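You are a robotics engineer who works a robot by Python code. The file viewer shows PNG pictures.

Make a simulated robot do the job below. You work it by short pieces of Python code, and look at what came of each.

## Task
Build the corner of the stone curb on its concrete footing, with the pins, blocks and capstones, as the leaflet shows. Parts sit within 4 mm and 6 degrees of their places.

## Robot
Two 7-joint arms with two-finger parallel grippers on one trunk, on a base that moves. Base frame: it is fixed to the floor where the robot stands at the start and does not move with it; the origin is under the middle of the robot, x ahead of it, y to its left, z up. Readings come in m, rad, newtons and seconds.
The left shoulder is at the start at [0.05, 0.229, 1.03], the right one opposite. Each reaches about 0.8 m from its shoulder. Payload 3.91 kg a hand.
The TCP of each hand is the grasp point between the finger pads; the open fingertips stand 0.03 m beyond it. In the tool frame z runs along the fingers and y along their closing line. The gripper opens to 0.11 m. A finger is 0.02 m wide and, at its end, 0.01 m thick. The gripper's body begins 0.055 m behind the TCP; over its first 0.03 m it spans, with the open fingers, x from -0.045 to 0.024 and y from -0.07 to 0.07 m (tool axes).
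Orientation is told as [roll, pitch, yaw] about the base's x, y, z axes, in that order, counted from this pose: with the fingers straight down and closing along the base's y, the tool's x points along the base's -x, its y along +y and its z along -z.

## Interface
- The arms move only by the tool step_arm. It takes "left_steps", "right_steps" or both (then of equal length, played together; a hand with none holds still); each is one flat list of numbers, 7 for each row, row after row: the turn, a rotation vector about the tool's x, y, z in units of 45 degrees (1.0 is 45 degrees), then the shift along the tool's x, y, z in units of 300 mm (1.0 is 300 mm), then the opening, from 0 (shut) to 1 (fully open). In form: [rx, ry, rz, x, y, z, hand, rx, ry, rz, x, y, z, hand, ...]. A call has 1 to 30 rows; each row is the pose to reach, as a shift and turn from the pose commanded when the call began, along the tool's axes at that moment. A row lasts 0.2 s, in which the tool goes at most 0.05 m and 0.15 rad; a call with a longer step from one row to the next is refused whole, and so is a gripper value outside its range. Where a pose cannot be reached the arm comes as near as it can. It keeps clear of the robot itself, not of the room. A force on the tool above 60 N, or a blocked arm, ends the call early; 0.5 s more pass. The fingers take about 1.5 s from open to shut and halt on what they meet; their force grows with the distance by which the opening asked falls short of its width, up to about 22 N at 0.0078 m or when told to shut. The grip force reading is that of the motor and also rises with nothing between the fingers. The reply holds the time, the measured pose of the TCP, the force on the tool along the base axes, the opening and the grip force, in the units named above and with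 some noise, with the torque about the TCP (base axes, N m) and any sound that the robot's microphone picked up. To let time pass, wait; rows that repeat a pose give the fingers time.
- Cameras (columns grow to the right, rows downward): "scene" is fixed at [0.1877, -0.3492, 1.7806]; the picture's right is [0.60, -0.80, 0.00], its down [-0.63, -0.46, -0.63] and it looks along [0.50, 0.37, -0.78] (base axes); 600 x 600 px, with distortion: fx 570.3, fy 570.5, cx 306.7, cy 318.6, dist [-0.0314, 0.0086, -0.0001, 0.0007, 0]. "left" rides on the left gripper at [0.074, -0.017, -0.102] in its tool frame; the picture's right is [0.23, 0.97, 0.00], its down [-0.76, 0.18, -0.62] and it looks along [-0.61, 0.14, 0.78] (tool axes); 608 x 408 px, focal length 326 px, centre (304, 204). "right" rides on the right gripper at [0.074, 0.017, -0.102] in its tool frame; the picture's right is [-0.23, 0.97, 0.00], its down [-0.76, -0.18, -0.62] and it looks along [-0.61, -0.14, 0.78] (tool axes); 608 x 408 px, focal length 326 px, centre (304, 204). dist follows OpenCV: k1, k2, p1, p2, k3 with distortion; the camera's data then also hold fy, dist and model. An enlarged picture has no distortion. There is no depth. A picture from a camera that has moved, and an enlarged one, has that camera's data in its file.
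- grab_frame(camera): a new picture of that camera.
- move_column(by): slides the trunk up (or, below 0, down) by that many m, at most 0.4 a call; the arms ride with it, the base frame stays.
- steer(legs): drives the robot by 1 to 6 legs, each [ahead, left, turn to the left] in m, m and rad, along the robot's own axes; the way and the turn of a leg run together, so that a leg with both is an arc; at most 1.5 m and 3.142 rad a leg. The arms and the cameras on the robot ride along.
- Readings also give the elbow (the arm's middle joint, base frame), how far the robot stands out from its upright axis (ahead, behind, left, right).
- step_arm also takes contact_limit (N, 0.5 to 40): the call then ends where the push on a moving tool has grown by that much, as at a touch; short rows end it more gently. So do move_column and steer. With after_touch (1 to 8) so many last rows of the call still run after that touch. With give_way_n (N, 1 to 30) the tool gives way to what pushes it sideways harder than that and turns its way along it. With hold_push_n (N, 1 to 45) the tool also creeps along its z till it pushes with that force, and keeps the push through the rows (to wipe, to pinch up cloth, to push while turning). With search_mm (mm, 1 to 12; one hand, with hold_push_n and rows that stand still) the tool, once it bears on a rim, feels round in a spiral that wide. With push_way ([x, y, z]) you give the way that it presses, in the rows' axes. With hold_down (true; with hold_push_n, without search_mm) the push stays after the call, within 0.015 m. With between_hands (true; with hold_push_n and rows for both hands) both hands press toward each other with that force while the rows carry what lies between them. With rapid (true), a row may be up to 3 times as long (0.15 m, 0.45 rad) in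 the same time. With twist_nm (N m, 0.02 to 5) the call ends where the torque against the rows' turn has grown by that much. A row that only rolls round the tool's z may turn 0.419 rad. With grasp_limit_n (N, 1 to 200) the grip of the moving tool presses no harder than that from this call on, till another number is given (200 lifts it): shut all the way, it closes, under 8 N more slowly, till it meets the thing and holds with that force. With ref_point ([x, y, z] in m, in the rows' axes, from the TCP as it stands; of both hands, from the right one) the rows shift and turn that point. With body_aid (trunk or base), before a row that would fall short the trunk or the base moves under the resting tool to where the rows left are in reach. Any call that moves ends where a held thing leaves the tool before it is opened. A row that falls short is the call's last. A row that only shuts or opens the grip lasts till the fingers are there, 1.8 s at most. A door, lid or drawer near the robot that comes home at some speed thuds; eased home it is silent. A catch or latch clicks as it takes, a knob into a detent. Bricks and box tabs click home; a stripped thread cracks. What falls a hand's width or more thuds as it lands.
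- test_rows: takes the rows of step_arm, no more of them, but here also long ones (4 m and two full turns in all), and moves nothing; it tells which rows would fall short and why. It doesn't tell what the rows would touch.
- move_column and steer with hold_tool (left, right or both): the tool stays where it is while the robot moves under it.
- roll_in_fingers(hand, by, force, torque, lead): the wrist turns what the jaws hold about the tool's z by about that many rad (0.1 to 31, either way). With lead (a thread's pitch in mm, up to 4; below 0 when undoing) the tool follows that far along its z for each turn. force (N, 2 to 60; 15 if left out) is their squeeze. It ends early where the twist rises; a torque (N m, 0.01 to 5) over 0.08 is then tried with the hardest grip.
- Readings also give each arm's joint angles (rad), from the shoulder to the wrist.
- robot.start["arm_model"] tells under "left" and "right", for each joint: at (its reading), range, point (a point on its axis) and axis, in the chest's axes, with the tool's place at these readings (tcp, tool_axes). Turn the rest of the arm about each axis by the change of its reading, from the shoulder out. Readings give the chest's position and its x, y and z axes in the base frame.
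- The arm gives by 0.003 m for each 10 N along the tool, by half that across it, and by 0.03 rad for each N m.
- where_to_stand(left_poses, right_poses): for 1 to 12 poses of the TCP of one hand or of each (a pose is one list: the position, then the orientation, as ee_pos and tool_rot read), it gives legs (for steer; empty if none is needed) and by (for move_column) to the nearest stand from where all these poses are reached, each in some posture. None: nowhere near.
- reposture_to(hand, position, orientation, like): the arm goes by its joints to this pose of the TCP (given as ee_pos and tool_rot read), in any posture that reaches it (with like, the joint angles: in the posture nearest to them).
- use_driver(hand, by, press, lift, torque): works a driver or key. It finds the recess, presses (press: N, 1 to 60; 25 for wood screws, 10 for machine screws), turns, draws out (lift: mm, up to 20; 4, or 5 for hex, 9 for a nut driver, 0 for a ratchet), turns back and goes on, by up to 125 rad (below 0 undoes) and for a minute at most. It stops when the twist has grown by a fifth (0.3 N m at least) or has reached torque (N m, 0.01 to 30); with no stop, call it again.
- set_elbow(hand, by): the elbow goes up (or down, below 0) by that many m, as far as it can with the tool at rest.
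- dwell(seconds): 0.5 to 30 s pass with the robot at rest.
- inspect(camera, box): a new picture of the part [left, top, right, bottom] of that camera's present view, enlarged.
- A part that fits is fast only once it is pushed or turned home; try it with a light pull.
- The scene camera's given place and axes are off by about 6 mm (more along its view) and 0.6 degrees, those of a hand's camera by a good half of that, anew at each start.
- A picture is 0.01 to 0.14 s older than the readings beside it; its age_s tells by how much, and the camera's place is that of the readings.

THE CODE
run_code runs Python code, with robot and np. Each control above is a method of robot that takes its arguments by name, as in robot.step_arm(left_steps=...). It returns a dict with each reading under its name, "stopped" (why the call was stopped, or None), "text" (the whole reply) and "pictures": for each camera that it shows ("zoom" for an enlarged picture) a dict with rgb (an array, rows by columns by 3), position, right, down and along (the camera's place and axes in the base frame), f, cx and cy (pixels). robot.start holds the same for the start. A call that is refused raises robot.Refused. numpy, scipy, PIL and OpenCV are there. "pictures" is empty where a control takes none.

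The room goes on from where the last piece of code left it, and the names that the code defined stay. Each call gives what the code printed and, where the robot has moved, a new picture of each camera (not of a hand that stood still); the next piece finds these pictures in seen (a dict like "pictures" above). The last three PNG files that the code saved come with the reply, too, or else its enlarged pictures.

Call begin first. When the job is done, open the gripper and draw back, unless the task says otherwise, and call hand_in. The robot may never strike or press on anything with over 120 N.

Request:
begin()

```text
The code runs in /workdir/runs/start0.
t: 0.0
left_ee_pos: [0.3242, 0.1405, 1.1517]
left_tool_rot: [0.001, 0.0, 0.0]
left_ft_force: [-0.7, 0.3, -0.2]
left_ft_torque: [0.0, -0.01, 0.04]
left_finger_gap: 0.11
left_finger_force: 0.0
left_joint angles: [2.269, 0.628, -1.374, 1.742, 2.297, -2.011, 1.342]
left_elbow: [0.2455, 0.3961, 1.2005]
right_ee_pos: [0.3068, -0.1737, 1.1162]
right_tool_rot: [-0.001, 0.0, 0.0]
right_ft_force: [-0.5, -0.7, 0.1]
right_ft_torque: [0.02, 0.0, 0.01]
right_finger_gap: 0.11
right_finger_force: 0.0
right_joint angles: [2.164, 0.778, -1.292, 1.934, -0.866, 2.011, -1.759]
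right_elbow: [0.2405, -0.4356, 1.164]
trunk travel left (down, up): [-0.25, 0.253]
robot x, y, heading: [0.0014, -0.0003, 0.0]
stands out: [0.368, 0.295, 0.461, 0.499]
chest position: [-0.0001, 0.0006, 1.0301]
chest axes: [[1.0, 0.0, 0.0], [0.0, 1.0, 0.0], [0.0, 0.0, 1.0]]
at 0 s; pictures: scene, right, left
```

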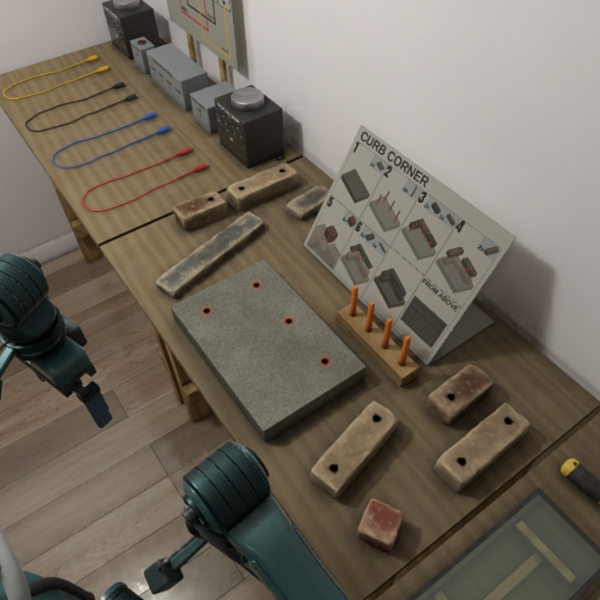

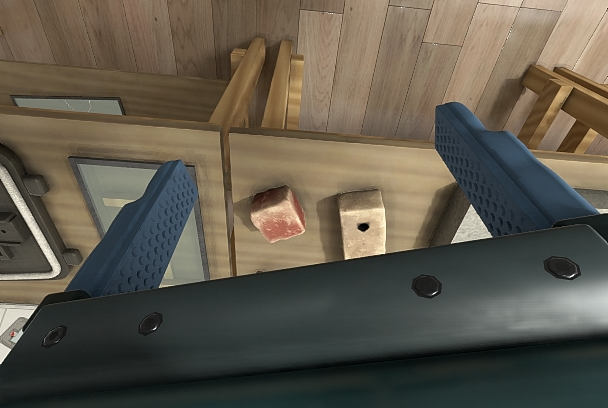

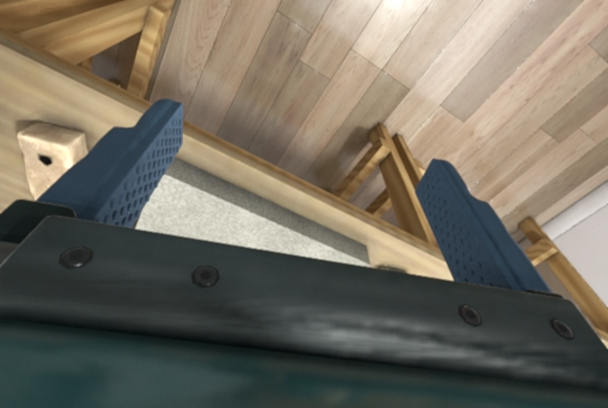

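```python
from PIL import Image
print(robot.start.keys())
print(robot.start["arm_model"])
r=robot.inspect(camera="scene", box=[295,115,525,375])
print(r['text'])
print(r['pictures']['zoom']['rgb'].shape)
Image.fromarray(r['pictures']['zoom']['rgb']).save('a.png')
```

```text
dict_keys(['stopped', 'text', 't', 'left_ee_pos', 'left_tool_rot', 'left_ft_force', 'left_ft_torque', 'left_finger_gap', 'left_finger_force', 'left_joint angles', 'left_elbow', 'right_ee_pos', 'right_tool_rot', 'right_ft_force', 'right_ft_torque', 'right_finger_gap', 'right_finger_force', 'right_joint angles', 'right_elbow', 'trunk travel left (down, up)', 'robot x, y, heading', 'stands out', 'chest position', 'chest axes', 'pictures', 'arm_model'])
{'left': {'at': [2.26823, 0.62902, -1.37323, 1.74201, 2.29668, -2.0101, 1.34181], 'range': [[-1.15192, 2.96706], [-0.40143, 2.56563], [-2.56563, 2.56563], [0.03491, 2.51327], [-2.86234, 2.86234], [-2.00713, 2.00713], [-3.00197, 3.00197]], 'point': [[0.05, 0.1646, 0.0], [0.05, 0.229, 0.0], [0.1076, 0.2837, 0.0483], [0.2485, 0.3955, 0.1714], [0.2815, 0.3198, 0.2242], [0.3235, 0.1399, 0.3109], [0.3235, 0.14, 0.2559]], 'axis': [[0.0, -1.0, 0.0], [-0.6422, 0.0, 0.7665], [-0.6199, -0.5883, -0.5193], [0.7182, -0.1588, -0.6775], [-0.2059, 0.8815, -0.4248], [-0.9739, -0.2271, 0.0006], [0.0007, -0.0003, 1.0]], 'slides': [False, False, False, False, False, False, False], 'tcp': [0.3234, 0.14, 0.1209], 'tool_axes': [[-1.0, 0.0, 0.0007], [0.0, 1.0, 0.0003], [-0.0007, 0.0003, -1.0]]}, 'right': {'at': [2.16368, 0.77894, -1.29172, 1.93348, -0.86533, 2.00992, -1.75999], 'range': [[-1.15192, 2.96706], [-0.40143, 2.56563], [-2.56563, 2.56563], [0.03491, 2.51327], [-2.86234, 2.86234], [-2.00713, 2.00713], [-3.00197, 3.00197]], 'point': [[0.05, -0.1646, 0.0], [0.05, -0.229,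 0.0], [0.1049, -0.2943, 0.037], [0.2411, -0.4331, 0.1354], [0.2714, -0.356, 0.188], [0.3061, -0.1747, 0.2747], [0.3061, -0.1747, 0.2197]], 'axis': [[0.0, -1.0, 0.0], [0.5588, 0.0, -0.8293], [0.5902, -0.7025, 0.3977], [-0.6976, -0.196, 0.6891], [0.1703, 0.8889, 0.4252], [-0.9821, 0.1881, 0.0], [0.0, 0.0001, -1.0]], 'slides': [False, False, False, False, False, False, False], 'tcp': [0.3061, -0.1747, 0.0847], 'tool_axes': [[-1.0, 0.0, 0.0], [0.0, 1.0, 0.0001], [0.0, 0.0001, -1.0]]}}
2.29 times; it has an f, cx and cy of its own
(600, 600, 3)
at 0 s; pictures: a.png
```

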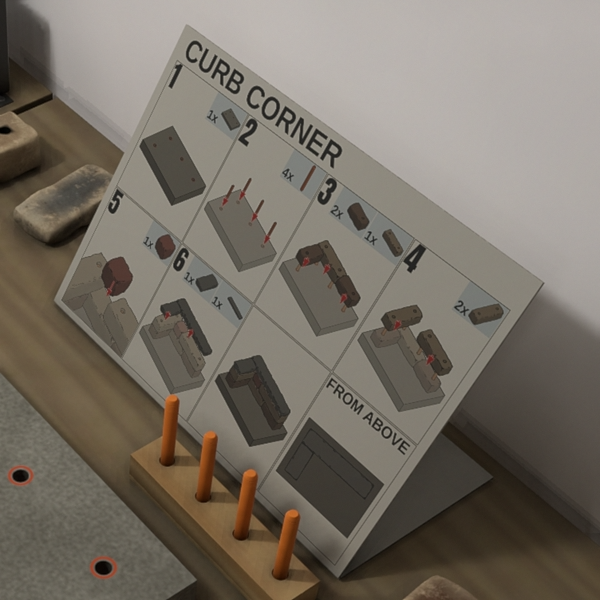

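```python
import cv2
def zoom(cam, box, name=None):
    r=robot.inspect(camera=cam, box=[int(b) for b in box])
    p=r['pictures']['zoom']
    if name: Image.fromarray(p['rgb']).save(name)
    return p
p1=zoom("scene",[360,160,450,250],'a.png')
p2=zoom("scene",[400,190,500,290+10],'b.png')
p3=zoom("scene",[300,205,400,305],'c.png')
print({k:v for k,v in p1.items() if k!='rgb'})
```

```text
{'position': array([ 0.1877, -0.3492,  1.7806]), 'right': array([ 0.5951, -0.8037,  0.    ]), 'down': array([-0.6256, -0.4632, -0.6277]), 'along': array([ 0.5045,  0.3736, -0.7784]), 'f': 3780.8, 'cx': -353.5, 'cy': 1054.8, 'age_s': 0.093}
at 0 s; pictures: a.png, b.png, c.png
```

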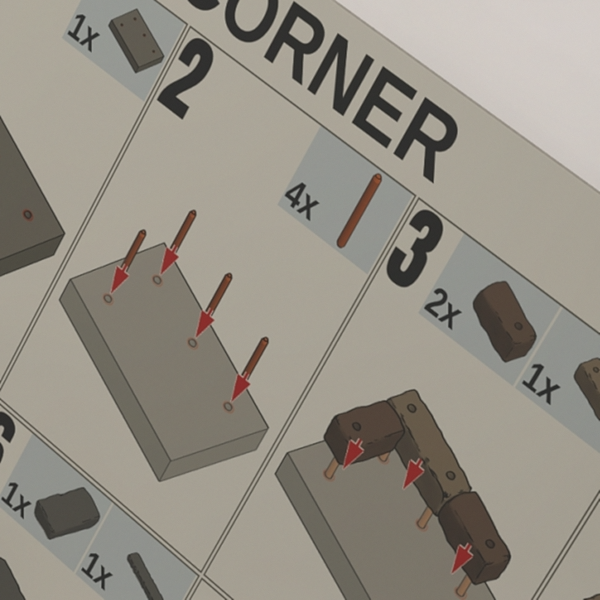

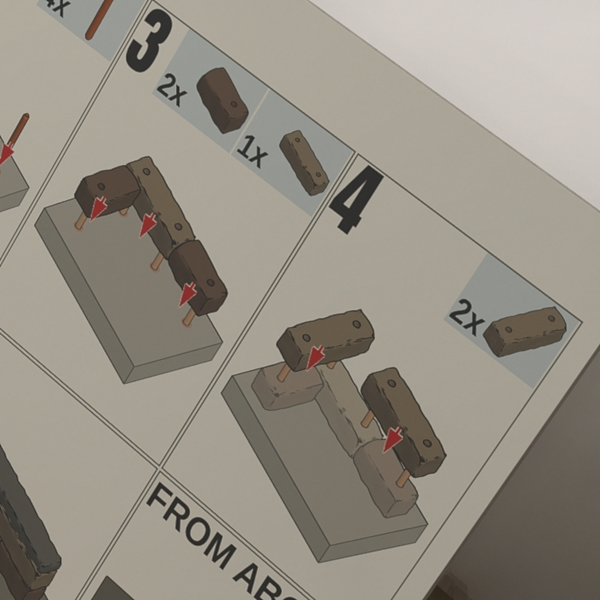

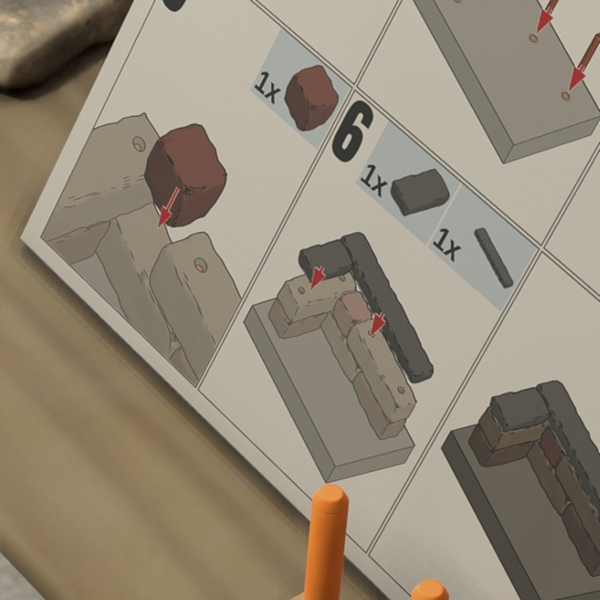

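```python
P0=zoom("scene",[295,115,525,375])
def Kof(p): return np.array([[p['f'],0,p['cx']],[0,p.get('fy',p['f']),p['cy']],[0,0,1.]])
def Rof(p): return np.array([p['right'],p['down'],p['along']])
src=np.float32([(187,24),(544,283),(339,579),(54,301)])
W,H=1600,1150
Hm=cv2.getPerspectiveTransform(np.float32([(0,0),(W,0),(W,H),(0,H)]),src)
acc=np.zeros((H,W,3));wt=np.zeros((H,W))
for x in range(295,520,75):
    for y in range(115,375,75):
        p=zoom("scene",[x,y,x+100,y+100])
        M=Kof(p)@Rof(p)@np.linalg.inv(Rof(P0))@np.linalg.inv(Kof(P0))@Hm
        im=cv2.warpPerspective(p['rgb'],M,(W,H),flags=cv2.WARP_INVERSE_MAP|cv2.INTER_CUBIC)
        m=np.zeros((600,600),np.float32);m[5:-5,5:-5]=1
        m=cv2.warpPerspective(m,M,(W,H),flags=cv2.WARP_INVERSE_MAP)
        acc+=im*m[...,None];wt+=m
leaf=(acc/np.maximum(wt,1e-6)[...,None])
leaf=np.clip(leaf*1.45,0,255).astype(np.uint8)
Image.fromarray(leaf).save('a.png')
```

```text
at 0 s; pictures: a.png
```

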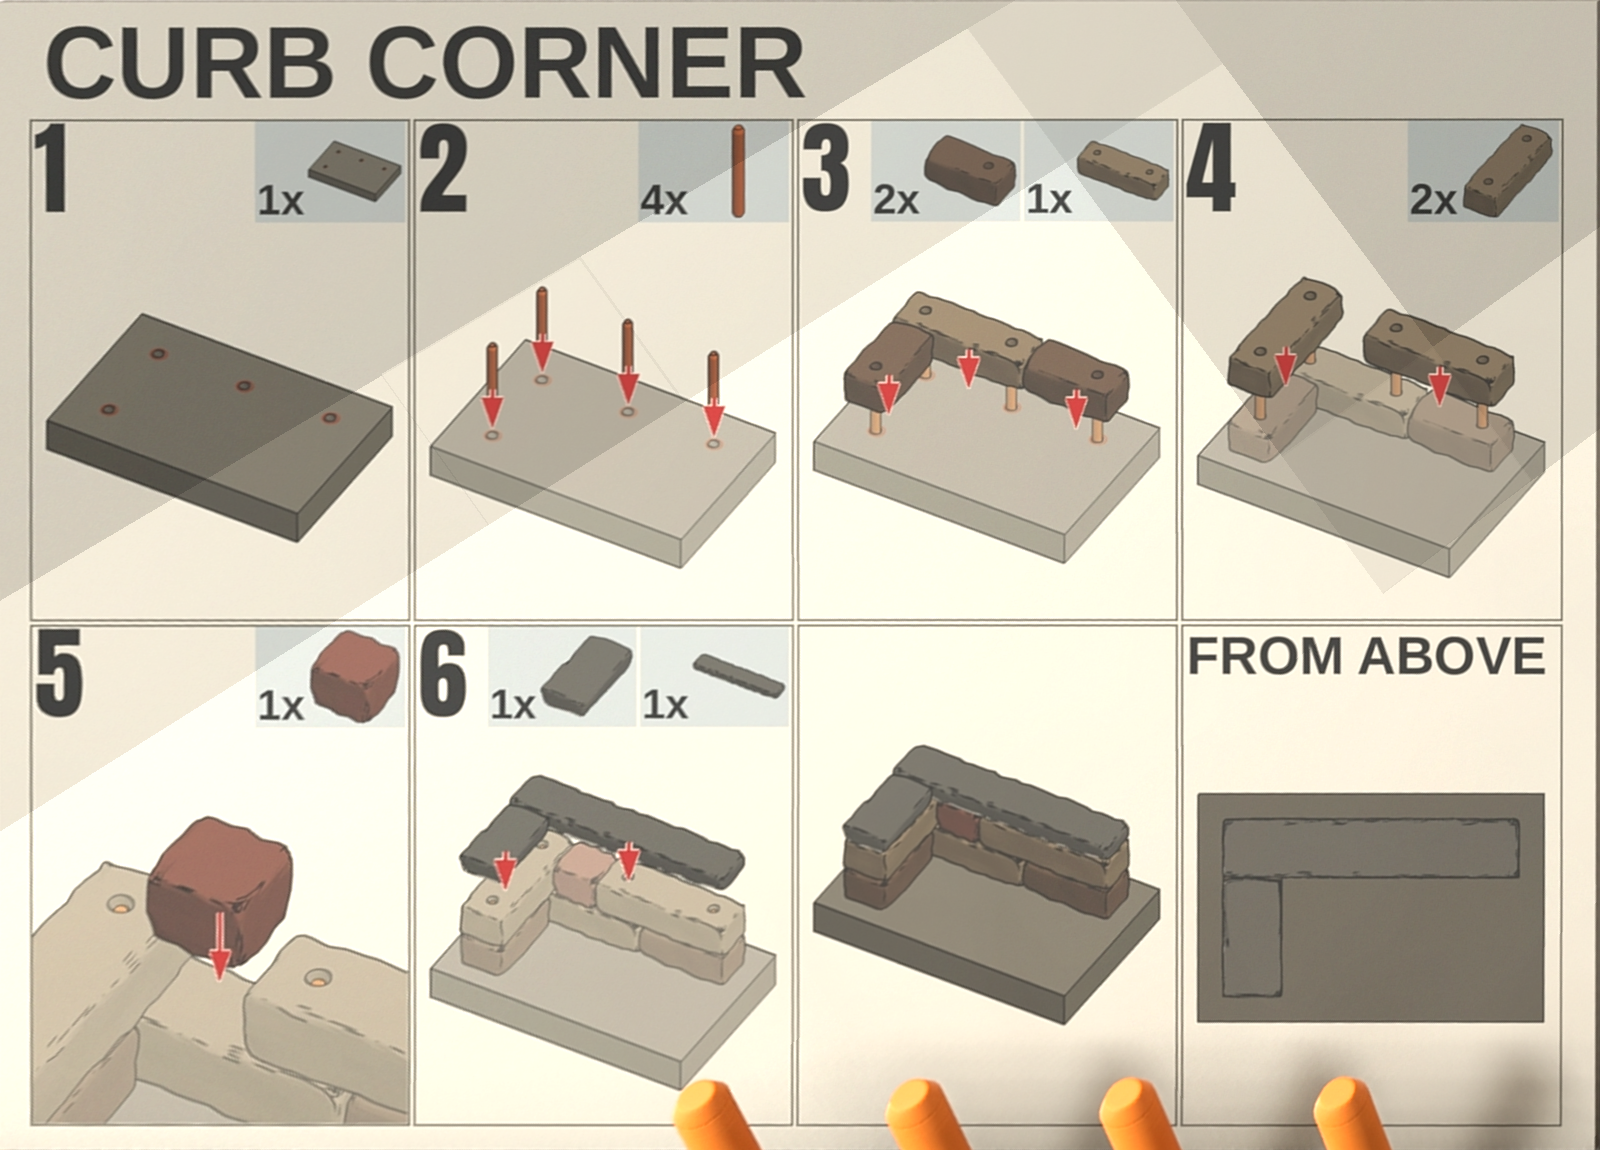

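```python
pa=zoom("scene",[140,140,340,340],'a.png')
pb=zoom("scene",[160,240,430,450+60],'b.png')
pc=zoom("scene",[300,340,540,580],'c.png')
for p in (pa,pb,pc): print(p['f'],p['cx'],p['cy'])
```

```text
1701.0 500.3 535.7
1260.6 326.2 174.3
1409.8 17.1 -52.9
at 0 s; pictures: a.png, b.png, c.png
```

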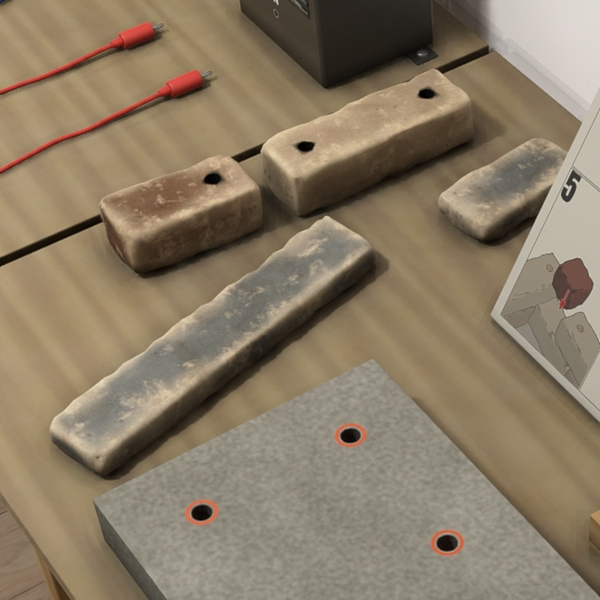

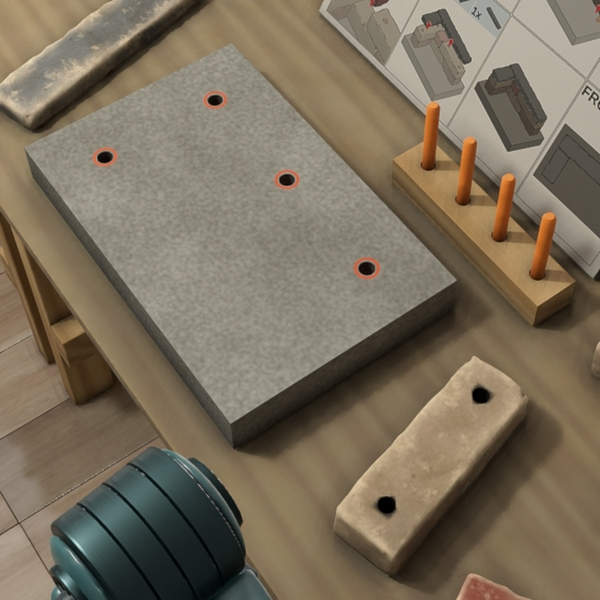

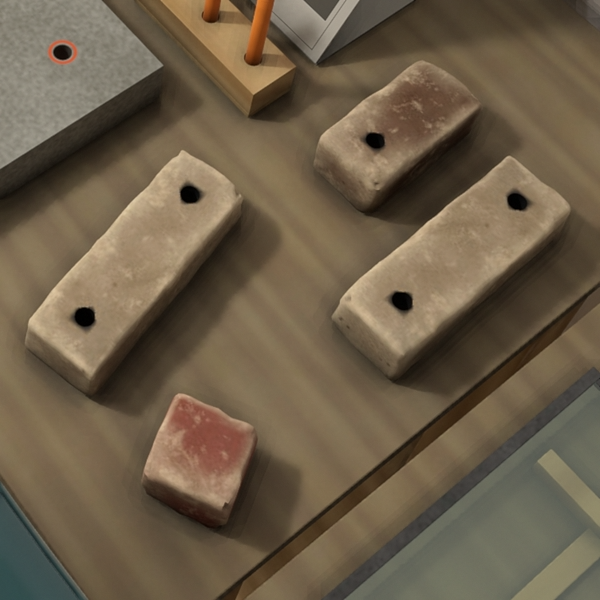

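```python
from scipy.spatial.transform import Rotation as Rot, Slerp
from scipy.optimize import least_squares
np.set_printoptions(precision=4,suppress=True,linewidth=160)
R0=np.diag([-1.,1,-1])
def Rtool(rpy): return Rot.from_euler('xyz',rpy).as_matrix()@R0
def rpy_of(R): return Rot.from_matrix(R@R0.T).as_euler('xyz')
def ray(p,uv):
    uv=np.array(uv,float)
    if 'dist' in p and p['dist'] is not None:
        n=cv2.undistortPoints(uv.reshape(1,1,2),Kof(p),np.array(p['dist'],float)).ravel()
    else: n=np.array([(uv[0]-p['cx'])/p['f'],(uv[1]-p['cy'])/p.get('fy',p['f'])])
    d=Rof(p).T@np.array([n[0],n[1],1.]); return np.array(p['position'],float),d/np.linalg.norm(d)
def onz(p,uv,z):
    o,d=ray(p,uv); return o+d*(z-o[2])/d[2]
def proj(p,X):
    X=np.atleast_2d(X); c=(X-np.array(p['position']))@Rof(p).T
    if 'dist' in p and p['dist'] is not None:
        uv,_=cv2.projectPoints(c.reshape(-1,1,3),np.zeros(3),np.zeros(3),Kof(p),np.array(p['dist'],float)); return uv.reshape(-1,2)
    return np.stack([c[:,0]/c[:,2]*p['f']+p['cx'],c[:,1]/c[:,2]*p.get('fy',p['f'])+p['cy']],1)
def tri(obs):
    A=np.zeros((3,3));b=np.zeros(3);rs=[]
    for p,uv in obs:
        o,d=ray(p,uv);M=np.eye(3)-np.outer(d,d);A+=M;b+=M@o;rs.append((o,M))
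    X=np.linalg.solve(A,b); return X,[float(np.linalg.norm(M@(X-o))) for o,M in rs]
S=robot.start['pictures']
for k in S: print(k,{a:b for a,b in S[k].items() if a!='rgb'})
print(tri([(pc,(85,316)),(S['right'],(363,227)),(S['left'],(45,159))]))
print(tri([(pc,(85,316)),(S['right'],(363,227))]))
print(tri([(S['left'],(45,159)),(S['right'],(363,227))]))
```

```text
scene {'position': array([ 0.1877, -0.3492,  1.7806]), 'right': array([ 0.5951, -0.8037,  0.    ]), 'down': array([-0.6256, -0.4632, -0.6277]), 'along': array([ 0.5045,  0.3736, -0.7784]), 'f': 570.3, 'cx': 306.7, 'cy': 318.6, 'fy': 570.5, 'dist': array([-0.0314,  0.0086, -0.0001,  0.0007,  0.    ]), 'model': 'radial', 'age_s': 0.093}
right {'position': array([ 0.2331, -0.1581,  1.2163]), 'right': array([ 0.2283,  0.9736, -0.    ]), 'down': array([ 0.7622, -0.1787,  0.6222]), 'along': array([ 0.6057, -0.142 , -0.7829]), 'f': 326.5, 'cx': 304.0, 'cy': 204.0, 'age_s': 0.086}
left {'position': array([0.2504, 0.1231, 1.2526]), 'right': array([-0.2273,  0.9738,  0.001 ]), 'down': array([0.7616, 0.1771, 0.6233]), 'along': array([ 0.6069,  0.1424, -0.7819]), 'f': 326.5, 'cx': 304.0, 'cy': 204.0, 'age_s': 0.099}
(array([ 0.5349, -0.1484,  0.8944]), [0.0001378285293487887, 0.0024522007757705943, 0.0025389946422276636])
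(array([ 0.5331, -0.1492,  0.8996]), [0.000291601939426226, 0.00029160193942621315])
(array([ 0.5349, -0.1485,  0.8944]), [0.002494945370414138, 0.0024949453704144])
at 0 s; pictures: none, as the robot has not moved
```

```python
from PIL import ImageDraw
def ortho(p,z,x0,x1,y0,y1,res=0.001):
    # picture: up=+x, left=+y
    xs=np.arange(x1,x0,-res);ys=np.arange(y1,y0,-res)
    X,Y=np.meshgrid(xs,ys,indexing='ij')
    uv=proj(p,np.stack([X.ravel(),Y.ravel(),np.full(X.size,z)],1)).astype(np.float32)
    u=uv[:,0].reshape(X.shape);v=uv[:,1].reshape(X.shape)
    im=cv2.remap(p['rgb'],u,v,cv2.INTER_CUBIC)
    h,w=p['rgb'].shape[:2]
    return im,((u>2)&(v>2)&(u<w-3)&(v<h-3))
def grid(im,x1,y1,res,step=0.05,col=(0,255,255)):
    I=Image.fromarray(im);d=ImageDraw.Draw(I,'RGBA');h,w=im.shape[:2]
    for x in np.arange(np.floor(x1/step)*step,x1-h*res,-step):
        v=(x1-x)/res;d.line([(0,v),(w,v)],fill=col+(70,));d.text((2,v),'%.3f'%x,fill=col)
    for y in np.arange(np.floor(y1/step)*step,y1-w*res,-step):
        u=(y1-y)/res;d.line([(u,0),(u,h)],fill=col+(70,));d.text((u+2,2),'%.3f'%y,fill=col)
    return I
def scene_map(z,x0=0.4,x1=1.05,y0=-0.42,y1=0.62,res=0.0007):
    acc=0;wt=0
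    for box in ([130,130,350,350],[290,130,510,350],[130,310,350,530],[290,310,600,600]):
        p=zoom('scene',box);im,m=ortho(p,z,x0,x1,y0,y1,res);acc=acc+im*m[...,None].astype(float);wt=wt+m
    return grid((acc/np.maximum(wt,1)[...,None]).astype(np.uint8),x1,y1,res)
scene_map(0.895).save('a.png')
```

```text
at 0 s; pictures: a.png
```

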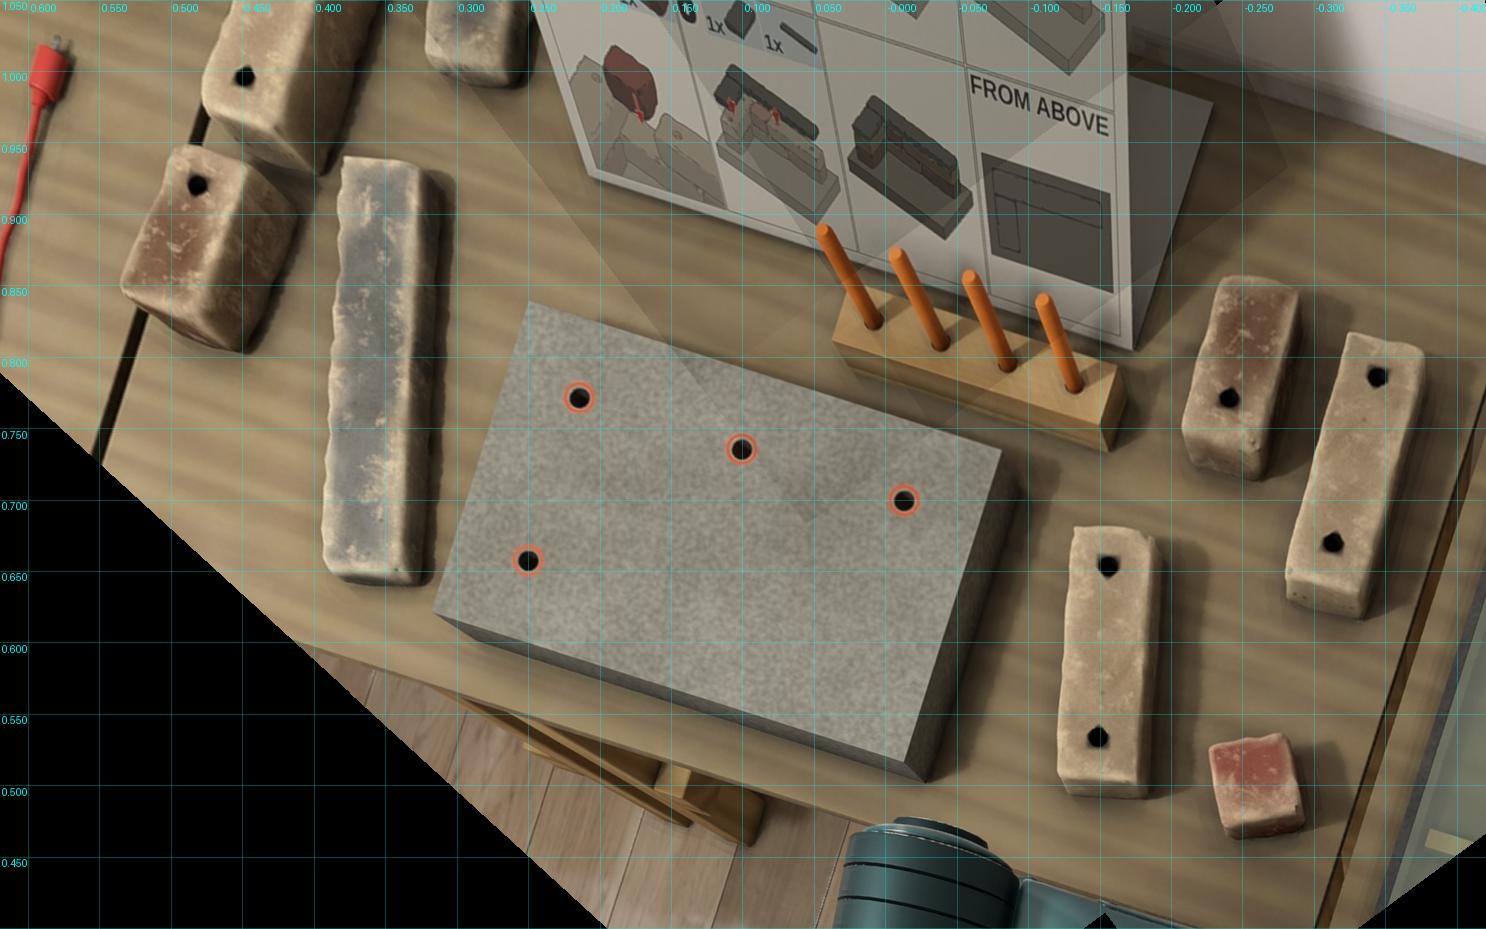

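```python
ST={}
def upd(r):
    for k,v in r.items():
        if k not in('pictures','text'): ST[k]=v
    return r
r=upd(robot.move_column(by=0.08))
r=upd(robot.steer(legs=[[0,0,-0.302],[0.05,0.30,0]]))
print(r['text'])
```

```text
t: 6.0
left_ee_pos: [0.4842, 0.3081, 1.2321]
left_tool_rot: [-0.001, -0.001, -0.295]
left_ft_force: [-0.2, -0.4, 0.0]
left_ft_torque: [0.03, 0.02, 0.03]
left_finger_gap: 0.11
left_finger_force: 0.1
left_joint angles: [2.269, 0.628, -1.374, 1.742, 2.297, -2.011, 1.342]
left_elbow: [0.4869, 0.5734, 1.2821]
right_ee_pos: [0.3772, 0.0114, 1.1935]
right_tool_rot: [0.001, 0.0, -0.295]
right_ft_force: [-0.4, 0.2, 0.1]
right_ft_torque: [0.01, 0.0, -0.02]
right_finger_gap: 0.11
right_finger_force: 0.1
right_joint angles: [2.161, 0.778, -1.288, 1.934, -0.867, 2.011, -1.759]
right_elbow: [0.24, -0.2185, 1.2444]
trunk travel left (down, up): [-0.33, 0.173]
robot x, y, heading: [0.1352, 0.2649, -0.292]
stands out: [0.369, 0.295, 0.461, 0.499]
chest position: [0.1339, 0.268, 1.111]
chest axes: [[0.9569, -0.2905, 0.0], [0.2905, 0.9569, -0.0002], [0.0001, 0.0002, 1.0]]
at 6 s; pictures: scene, right, left
```

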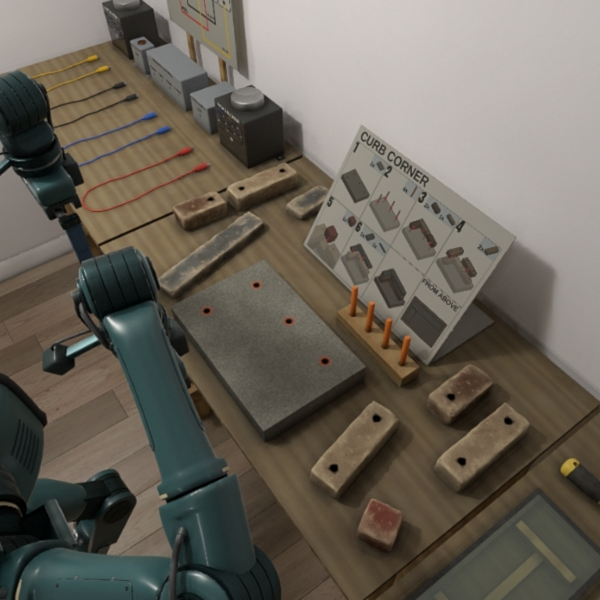

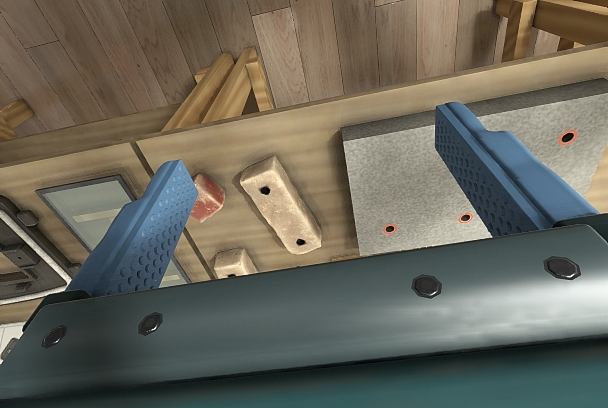

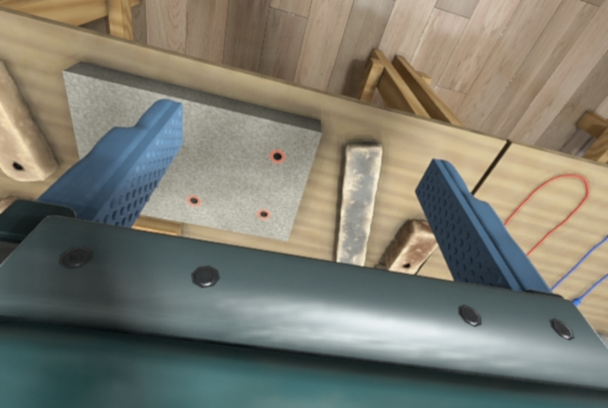

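```python
PHI=-0.302
def Rz(a): return Rot.from_euler('z',a).as_matrix()
def Wp(u,v,z): return Rz(PHI)@np.array([u,v,z],float)
def toW(X): return np.asarray(X)@Rz(PHI)
def RW(yaw=0,pitch=0,roll=0): return Rz(PHI+yaw)@Rtool([roll,pitch,0])
GR={'left':1.0,'right':1.0}
def pose(h): return np.array(ST[h+'_ee_pos'],float),Rtool(ST[h+'_tool_rot'])
def rows_to(h,pos,R,grip=None,step=0.04,astep=0.12,hold=0,ease=True,frm=None):
    p0,Ra=pose(h) if frm is None else frm
    if pos is None: pos=p0
    if R is None: R=Ra
    d=Ra.T@(np.array(pos)-p0); rv=Rot.from_matrix(Ra.T@R).as_rotvec()
    n=max(1,int(np.ceil(max(np.linalg.norm(d)/step,np.linalg.norm(rv)/astep))))
    fr=np.arange(1,n+1)/n
    if ease and n>=2:
        w=np.r_[0.5,np.ones(n-1),0.5]; fr=np.cumsum(w)/n
    g=GR[h] if grip is None else grip
    rows=[list(rv*f/(np.pi/4))+list(d*f/0.3)+[g] for f in fr]
    rows+=[rows[-1]]*hold
    return rows
def flat(rows): return [float(x) for r in rows for x in r]
def brief(h):
    p,R=pose(h); e=rpy_of(Rz(-PHI)@R)
    return f"{h} W={toW(p)} rpy={e} F={toW(ST[h+'_ft_force']).round(1)} T={toW(ST[h+'_ft_torque']).round(2)} gap={ST[h+'_finger_gap']} gf={ST[h+'_finger_force']} stop={ST['stopped']}"
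LAST={}
def step(h,rows,**kw):
    r=upd(robot.step_arm(**{h+'_steps':flat(rows)},**kw)); GR[h]=rows[-1][6]; LAST['r']=r
    for l in r['text'].split('\n'):
        if ':' not in l or l.split(':')[0] not in robot.start: print('  >>',l)
    return r
def go(h,pos=None,R=None,grip=None,step_=0.04,astep=0.12,hold=0,quiet=False,**kw):
    rows=rows_to(h,pos,R,grip,step_,astep,hold)
    assert len(rows)<=30,len(rows)
    r=step(h,rows,**kw)
    if not quiet or r['stopped']: print(brief(h))
    return r
def test(h,pos,R):
    r=robot.test_rows(**{h+'_steps':flat(rows_to(h,pos,R,step=0.05,astep=0.15,ease=False))}); print(r['text']); return r
print(brief('left'));print(brief('right'))
test('right',Wp(0.50,0.25,1.12),RW())
test('right',Wp(0.78,0.11,0.96),RW())
test('left',Wp(0.92,0.6,0.87),RW())
```

```text
left W=[0.3706 0.4382 1.2321] rpy=[-0.001 -0.001  0.007] F=[-0.1 -0.4  0. ] T=[0.02 0.03 0.03] gap=0.11 gf=0.1 stop=None
right W=[0.3567 0.1231 1.1935] rpy=[0.001 0.    0.007] F=[-0.4  0.1  0.1] T=[ 0.01  0.   -0.02] gap=0.11 gf=0.1 stop=None
every row is in reach
right hand would fall short: row 9, 10 (row 9: the arm is stretched; short by 0.035 m and 0.0 rad; no clear posture reaches the last pose from here; it does with the base 0.2 m ahead and 0.0 to the left; with body_aid the robot looks for a place from which the rows are in reach)
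left hand would fall short: row 9, 10, 11, 12, 13, 14 (row 9: the arm is stretched; short by 0.026 m and 0.0 rad; no clear posture reaches the last pose from here; it does with the base 0.3 m ahead and 0.0 to the left; with body_aid the robot looks for a place from which the rows are in reach)
at 6 s; pictures: scene
```

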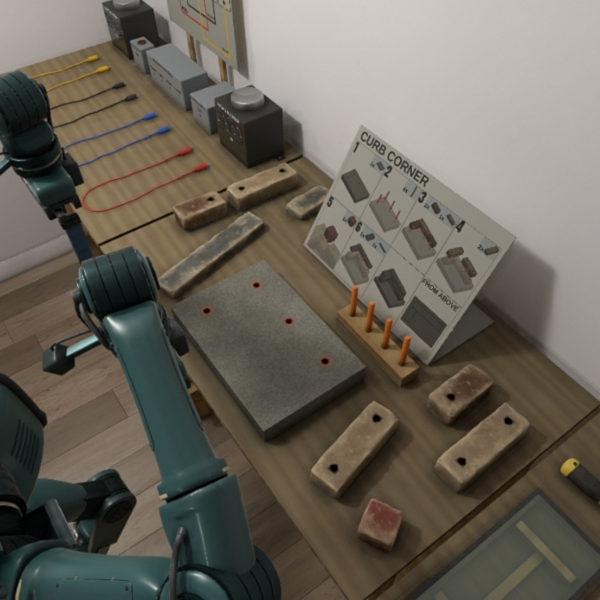

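```python
test('right',Wp(0.42,0.2,1.08),RW(pitch=0.6))
go('right',Wp(0.42,0.2,1.08),RW(pitch=0.6))
print(LAST['r']['text'])
```

```text
every row is in reach
  >> right joints allow a turn about the tool's z of: [5.411, -1.047]
right W=[0.4213 0.2005 1.0789] rpy=[-0.002  0.606  0.001] F=[-0.6  0.5  0.3] T=[ 0.   -0.04  0.03] gap=0.11 gf=0.1 stop=None
t: 7.7
left_ee_pos: [0.4843, 0.308, 1.2322]
left_tool_rot: [-0.001, -0.001, -0.295]
left_ft_force: [-0.2, -1.0, 0.8]
left_ft_torque: [-0.01, -0.01, -0.02]
left_finger_gap: 0.11
left_finger_force: 0.1
left_joint angles: [2.269, 0.628, -1.374, 1.74, 2.297, -2.011, 1.34]
left_elbow: [0.488, 0.5711, 1.2792]
right_ee_pos: [0.4619, 0.0661, 1.0789]
right_tool_rot: [-0.002, 0.606, -0.301]
right_ft_force: [-0.4, 0.7, 0.3]
right_ft_torque: [-0.01, -0.04, 0.03]
right_finger_gap: 0.11
right_finger_force: 0.1
right_joint angles: [1.936, 0.464, -1.679, 1.538, -0.693, 1.904, -1.955]
right_elbow: [0.3358, -0.1587, 1.205]
right joints allow a turn about the tool's z of: [5.411, -1.047]
trunk travel left (down, up): [-0.33, 0.173]
robot x, y, heading: [0.1352, 0.2651, -0.292]
stands out: [0.535, 0.295, 0.46, 0.414]
chest position: [0.134, 0.2679, 1.1107]
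chest axes: [[0.9568, -0.2906, -0.0001], [0.2906, 0.9568, 0.0], [0.0001, 0.0, 1.0]]
at 8 s; pictures: scene, right
```

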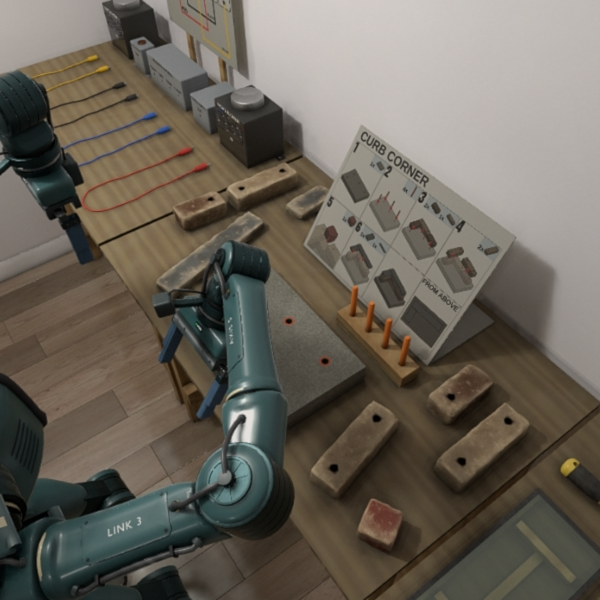

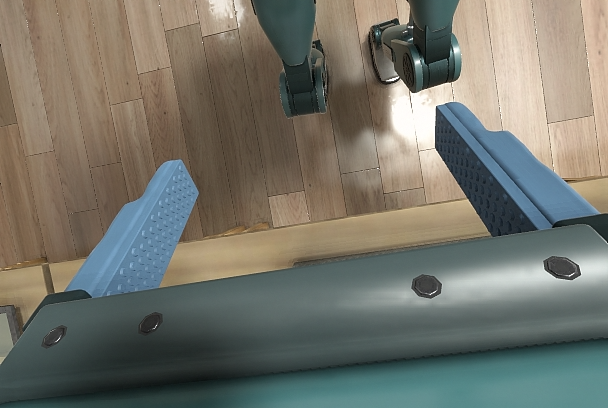

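```python
print(seen.keys())
X,e=tri([(seen['right'],(430,72)),(seen['scene'],(110,485))]);print('Lknee',toW(X),e)
X,e=tri([(seen['right'],(303,100)),(seen['scene'],(160,585))]);print('Rknee',toW(X),e)
for uv in [(200,238),(400,209),(560,183)]: print('edge',toW(onz(seen['right'],uv,0.85)))
print('legs',toW(onz(S['left'],(380,127),0)),toW(onz(S['right'],(258,40),0)),toW(onz(S['right'],(286,42),0)),toW(onz(S['right'],(535,66),0)))
print('foot',toW(onz(seen['right'],(385,85),0)))
```

```text
dict_keys(['scene', 'right', 'left'])
Lknee [0.2286 0.4289 0.4796] [0.00801771380456889, 0.00801771380456891]
Rknee [0.225  0.1573 0.4829] [0.010178024422368589, 0.01017802442236846]
edge [0.456  0.0389 0.85  ]
edge [0.4617 0.2666 0.85  ]
edge [0.4629 0.4229 0.85  ]
legs [ 0.5533  0.7637 -0.    ] [ 0.5343 -0.2194  0.    ] [ 0.5337 -0.1242  0.    ] [0.5485 0.7633 0.    ]
foot [0.1237 0.4039 0.    ]
at 8 s; pictures: none, as the robot has not moved
```

```python
go('right',Wp(0.36,0.12,1.13),RW())
r=upd(robot.steer(legs=[[0.19,0,0]]))
print(r['text']);print(brief('left'));print(brief('right'))
```

```text
>> right joints allow a turn about the tool's z of: [5.236, -1.222]
right W=[0.3577 0.1174 1.1339] rpy=[ 0.005 -0.007 -0.003] F=[-0.7  0.6 -0.4] T=[-0.03  0.01  0.03] gap=0.11 gf=0.0 stop=None
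t: 11.3
left_ee_pos: [0.6628, 0.2535, 1.2301]
left_tool_rot: [0.0, 0.002, -0.297]
left_ft_force: [0.1, -0.4, -0.3]
left_ft_torque: [0.0, 0.05, 0.02]
left_finger_gap: 0.11
left_finger_force: 0.1
left_joint angles: [2.267, 0.63, -1.374, 1.744, 2.295, -2.009, 1.342]
left_elbow: [0.663, 0.5193, 1.2797]
right_ee_pos: [0.555, -0.048, 1.1315]
right_tool_rot: [0.004, -0.003, -0.303]
right_ft_force: [0.9, 0.6, 0.8]
right_ft_torque: [0.02, 0.03, 0.0]
right_finger_gap: 0.11
right_finger_force: 0.0
right_joint angles: [2.231, 0.883, -1.538, 2.108, -0.923, 1.798, -1.822]
right_elbow: [0.3894, -0.288, 1.2409]
trunk travel left (down, up): [-0.331, 0.172]
robot x, y, heading: [0.313, 0.2119, -0.292]
stands out: [0.369, 0.295, 0.461, 0.515]
chest position: [0.3128, 0.2142, 1.1107]
chest axes: [[0.9566, -0.2915, -0.0003], [0.2915, 0.9566, 0.0], [0.0003, -0.0001, 1.0]]
left W=[0.5574 0.4392 1.2301] rpy=[0.    0.002 0.005] F=[ 0.2 -0.4 -0.3] T=[-0.01  0.05  0.02] gap=0.11 gf=0.1 stop=None
right W=[0.5442 0.1192 1.1315] rpy=[ 0.004 -0.003 -0.001] F=[0.7 0.8 0.8] T=[0.01 0.03 0.  ] gap=0.11 gf=0.0 stop=None
at 11 s; pictures: scene, right, left
```

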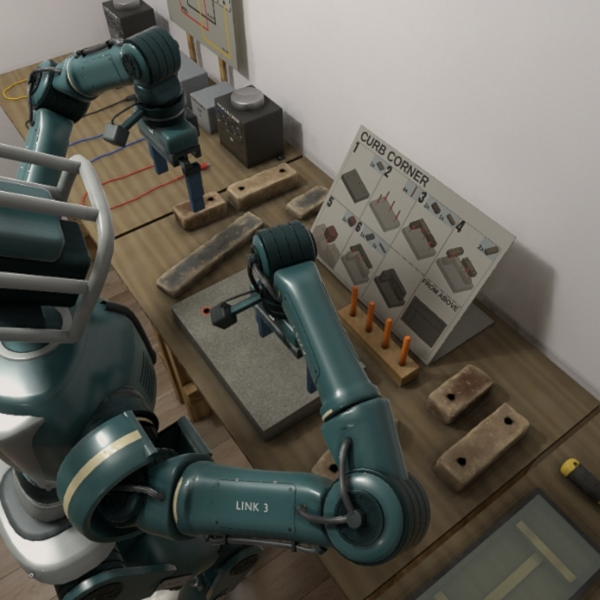

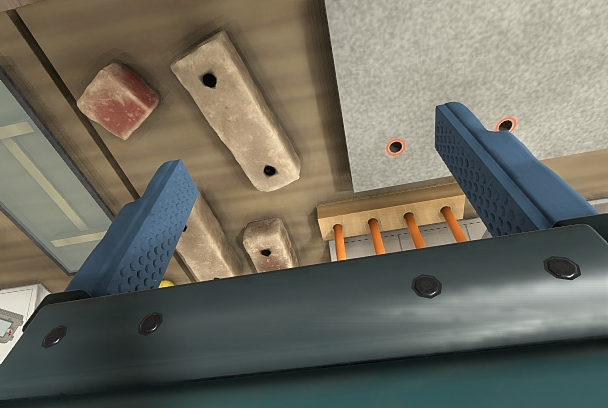

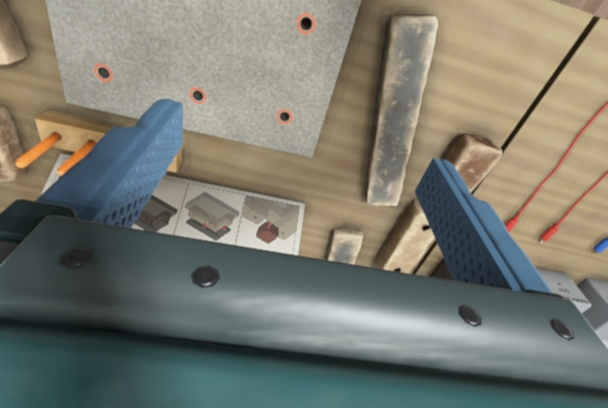

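```python
def grab(cam):
    r=robot.grab_frame(camera=cam); p=r['pictures'][cam]; return p
def orthoW(p,z,u0,u1,v0,v1,res):
    us=np.arange(u1,u0,-res);vs=np.arange(v1,v0,-res)
    U,V=np.meshgrid(us,vs,indexing='ij')
    X=np.stack([U.ravel(),V.ravel(),np.full(U.size,z)],1)@Rz(PHI).T
    uv=proj(p,X).astype(np.float32)
    a=uv[:,0].reshape(U.shape);b=uv[:,1].reshape(U.shape)
    im=cv2.remap(p['rgb'],a,b,cv2.INTER_CUBIC);h,w=p['rgb'].shape[:2]
    return im,((a>1)&(b>1)&(a<w-2)&(b<h-2)),U,V
HW={'A':np.array([0.552,0.435,0.895]),'B':np.array([0.671,0.436,0.895]),'C':np.array([0.671,0.315,0.895]),'D':np.array([0.671,0.198,0.895])}
from scipy.ndimage import map_coordinates, gaussian_filter
def find_ring(p,c,span=0.03,res=0.0003):
    im,m,U,V=orthoW(p,c[2],c[0]-span,c[0]+span,c[1]-span,c[1]+span,res)
    f=im.astype(float); o=(f[...,0]-0.5*f[...,1]-0.5*f[...,2])/(f.sum(2)/3+20)
    o=o-np.median(o); o[~m]=0
    k=np.zeros((91,91));yy,xx=np.mgrid[-45:46,-45:46];rr=np.hypot(xx,yy)*res
    k=np.exp(-((rr-0.0098)/0.0012)**2)
    s=cv2.filter2D(np.clip(o,0,None),-1,k/k.sum(),borderType=cv2.BORDER_CONSTANT)
    i,j=np.unravel_index(s.argmax(),s.shape)
    ci,cj=float(i),float(j)
    th=np.linspace(0,2*np.pi,48,endpoint=False);rs=np.arange(0.0072,0.0135,0.0001)/res
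    for it in range(3):
        pr=map_coordinates(o,[ci+np.outer(np.cos(th),rs),cj+np.outer(np.sin(th),rs)],order=1)
        pk=pr.max(1)
        if pk.min()<0.08 or pk.min()<0.4*np.median(pk): return None
        w=np.clip(pr-0.5*pk[:,None],0,None);rad=(w*rs).sum(1)/w.sum(1)
        A=np.stack([np.ones_like(th),np.cos(th),np.sin(th)],1);x=np.linalg.lstsq(A,rad,rcond=None)[0]
        ci+=x[1];cj+=x[2]
    Xw=np.array([U[0,0]-ci*res,V[0,0]-cj*res,c[2]])
    return proj(p,Wp(*Xw))[0],Xw,x[0]*res,np.std(rad-A@x)*res
OBS={'left':[],'right':[]}
def collect(h):
    p=grab(h);out=[]
    for k,c in HW.items():
        f=find_ring(p,c)
        if f is not None and f[3]<0.0006:
            OBS[h].append(({a:b for a,b in p.items() if a!='rgb'},k,f[0]));out.append((k,f[1][:2].round(4).tolist(),round(f[2],4)))
    print(h,out);return p
collect('left');collect('right')
go('left',Wp(0.5,0.68,1.18),RW())
for (u,v,z,yaw,pit) in [(0.55,0.29,1.10,0,0),(0.52,0.36,1.10,0,0),(0.62,0.27,1.04,0,0),(0.62,0.2,1.0,0,0),(0.62,0.28,1.06,0.6,0),(0.62,0.32,1.08,-0.5,0),(0.6,0.28,1.08,0,0.4)]:
    go('right',Wp(u,v,z),RW(yaw,pit),hold=2);collect('right')
```

```text
left [('A', [0.5549, 0.4415], np.float64(0.0097)), ('B', [0.6753, 0.4395], np.float64(0.0094)), ('C', [0.6734, 0.3194], np.float64(0.0095)), ('D', [0.6714, 0.1993], np.float64(0.0095))]
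right [('D', [0.6765, 0.1984], np.float64(0.0099))]
  >> left hand out of reach, approached as far as the arm can: row 7 (row 7: joint 1, 6 at its end (1 is at the shoulder); short by 0.035 m and 0.0 rad)
  >> left joints allow a turn about the tool's z of: [3.665, -2.094]
left W=[0.5139 0.6261 1.1898] rpy=[-0.002  0.     0.005] F=[ 0.6 -0.5 -0.5] T=[-0.04 -0.04  0.05] gap=0.11 gf=0.1 stop=None
  >> left_mean force: [-0.11, 0.23, -0.39]
  >> right_mean force: [0.36, 0.17, -0.16]
  >> right joints allow a turn about the tool's z of: [5.236, -1.571]
right W=[0.5499 0.2914 1.0979] rpy=[-0.002  0.001 -0.004] F=[-0.7  0.3  0.4] T=[0.03 0.03 0.04] gap=0.11 gf=0.1 stop=None
right [('A', [0.5592, 0.4428], np.float64(0.0099)), ('C', [0.679, 0.3188], np.float64(0.01)), ('D', [0.6769, 0.1968], np.float64(0.01))]
  >> left_mean force: [0.22, 0.33, 0.5]
  >> right_mean force: [0.18, 0.51, 0.22]
  >> right joints allow a turn about the tool's z of: [3.142, -1.745]
right W=[0.5199 0.3573 1.1021] rpy=[-0.002 -0.001 -0.004] F=[0.1 0.3 0.2] T=[ 0.02 -0.   -0.03] gap=0.11 gf=0.0 stop=None
right [('A', [0.5591, 0.4408], np.float64(0.01)), ('B', [0.6814, 0.4387], np.float64(0.01)), ('C', [0.6791, 0.3165], np.float64(0.01)), ('D', [0.677, 0.1942], np.float64(0.0098))]
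  >> left_mean force: [0.12, 0.46, 0.44]
  >> right_mean force: [-0.01, 0.14, -0.37]
  >> right joints allow a turn about the tool's z of: [5.411, -1.222]
right W=[0.6183 0.2724 1.0387] rpy=[-0.002 -0.001  0.006] F=[ 0.1 -0.5 -0.7] T=[0.06 0.02 0.01] gap=0.11 gf=0.2 stop=None
right [('B', [0.678, 0.4405], np.float64(0.0099)), ('C', [0.6761, 0.3189], np.float64(0.01)), ('D', [0.6743, 0.1971], np.float64(0.01))]
  >> left_mean force: [0.16, 0.03, -0.22]
  >> right_mean force: [0.11, -0.62, 0.14]
  >> right joints allow a turn about the tool's z of: [5.236, -1.222]
right W=[0.6217 0.201  1.0016] rpy=[ 0.002  0.001 -0.001] F=[ 0.1 -0.3  0.2] T=[ 0.01  0.   -0.01] gap=0.11 gf=0.0 stop=None
right [('C', [0.6644, 0.3267], np.float64(0.0101)), ('D', [0.6756, 0.1975], np.float64(0.01))]
  >> left_mean force: [-0.12, -0.19, -0.39]
  >> right_mean force: [0.44, -0.03, 0.38]
  >> right joints allow a turn about the tool's z of: [6.109, -0.698]
right W=[0.6212 0.2794 1.0599] rpy=[ 0.003 -0.001  0.603] F=[-0.1 -0.4 -0.1] T=[-0.   -0.03  0.03] gap=0.11 gf=0.1 stop=None
right [('A', [0.5576, 0.4406], np.float64(0.0099)), ('B', [0.679, 0.4381], np.float64(0.0099)), ('C', [0.6766, 0.3168], np.float64(0.0099)), ('D', [0.6742, 0.1955], np.float64(0.0099))]
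  >> left_mean force: [-0.4, -0.21, -0.13]
  >> right_mean force: [0.14, -0.27, 0.01]
  >> right joints allow a turn about the tool's z of: [4.189, -1.92]
right W=[0.6191 0.3195 1.0787] rpy=[-0.002  0.    -0.501] F=[ 0.4 -0.3 -0.8] T=[-0.03 -0.01 -0.02] gap=0.11 gf=0.1 stop=None
right [('C', [0.6776, 0.3193], np.float64(0.0099)), ('D', [0.6757, 0.1975], np.float64(0.0099))]
  >> left_mean force: [0.03, 0.04, 0.36]
  >> right_mean force: [-0.08, 0.24, -0.31]
  >> right joints allow a turn about the tool's z of: [5.411, -1.396]
right W=[0.5989 0.2811 1.082 ] rpy=[0.004 0.399 0.   ] F=[-0.2 -0.9  0.8] T=[-0.02  0.   -0.01] gap=0.11 gf=0.0 stop=None
right [('A', [0.5595, 0.4406], np.float64(0.0099)), ('C', [0.6793, 0.3171], np.float64(0.01)), ('D', [0.6774, 0.1951], np.float64(0.01))]
at 25 s; pictures: scene, right, left
```

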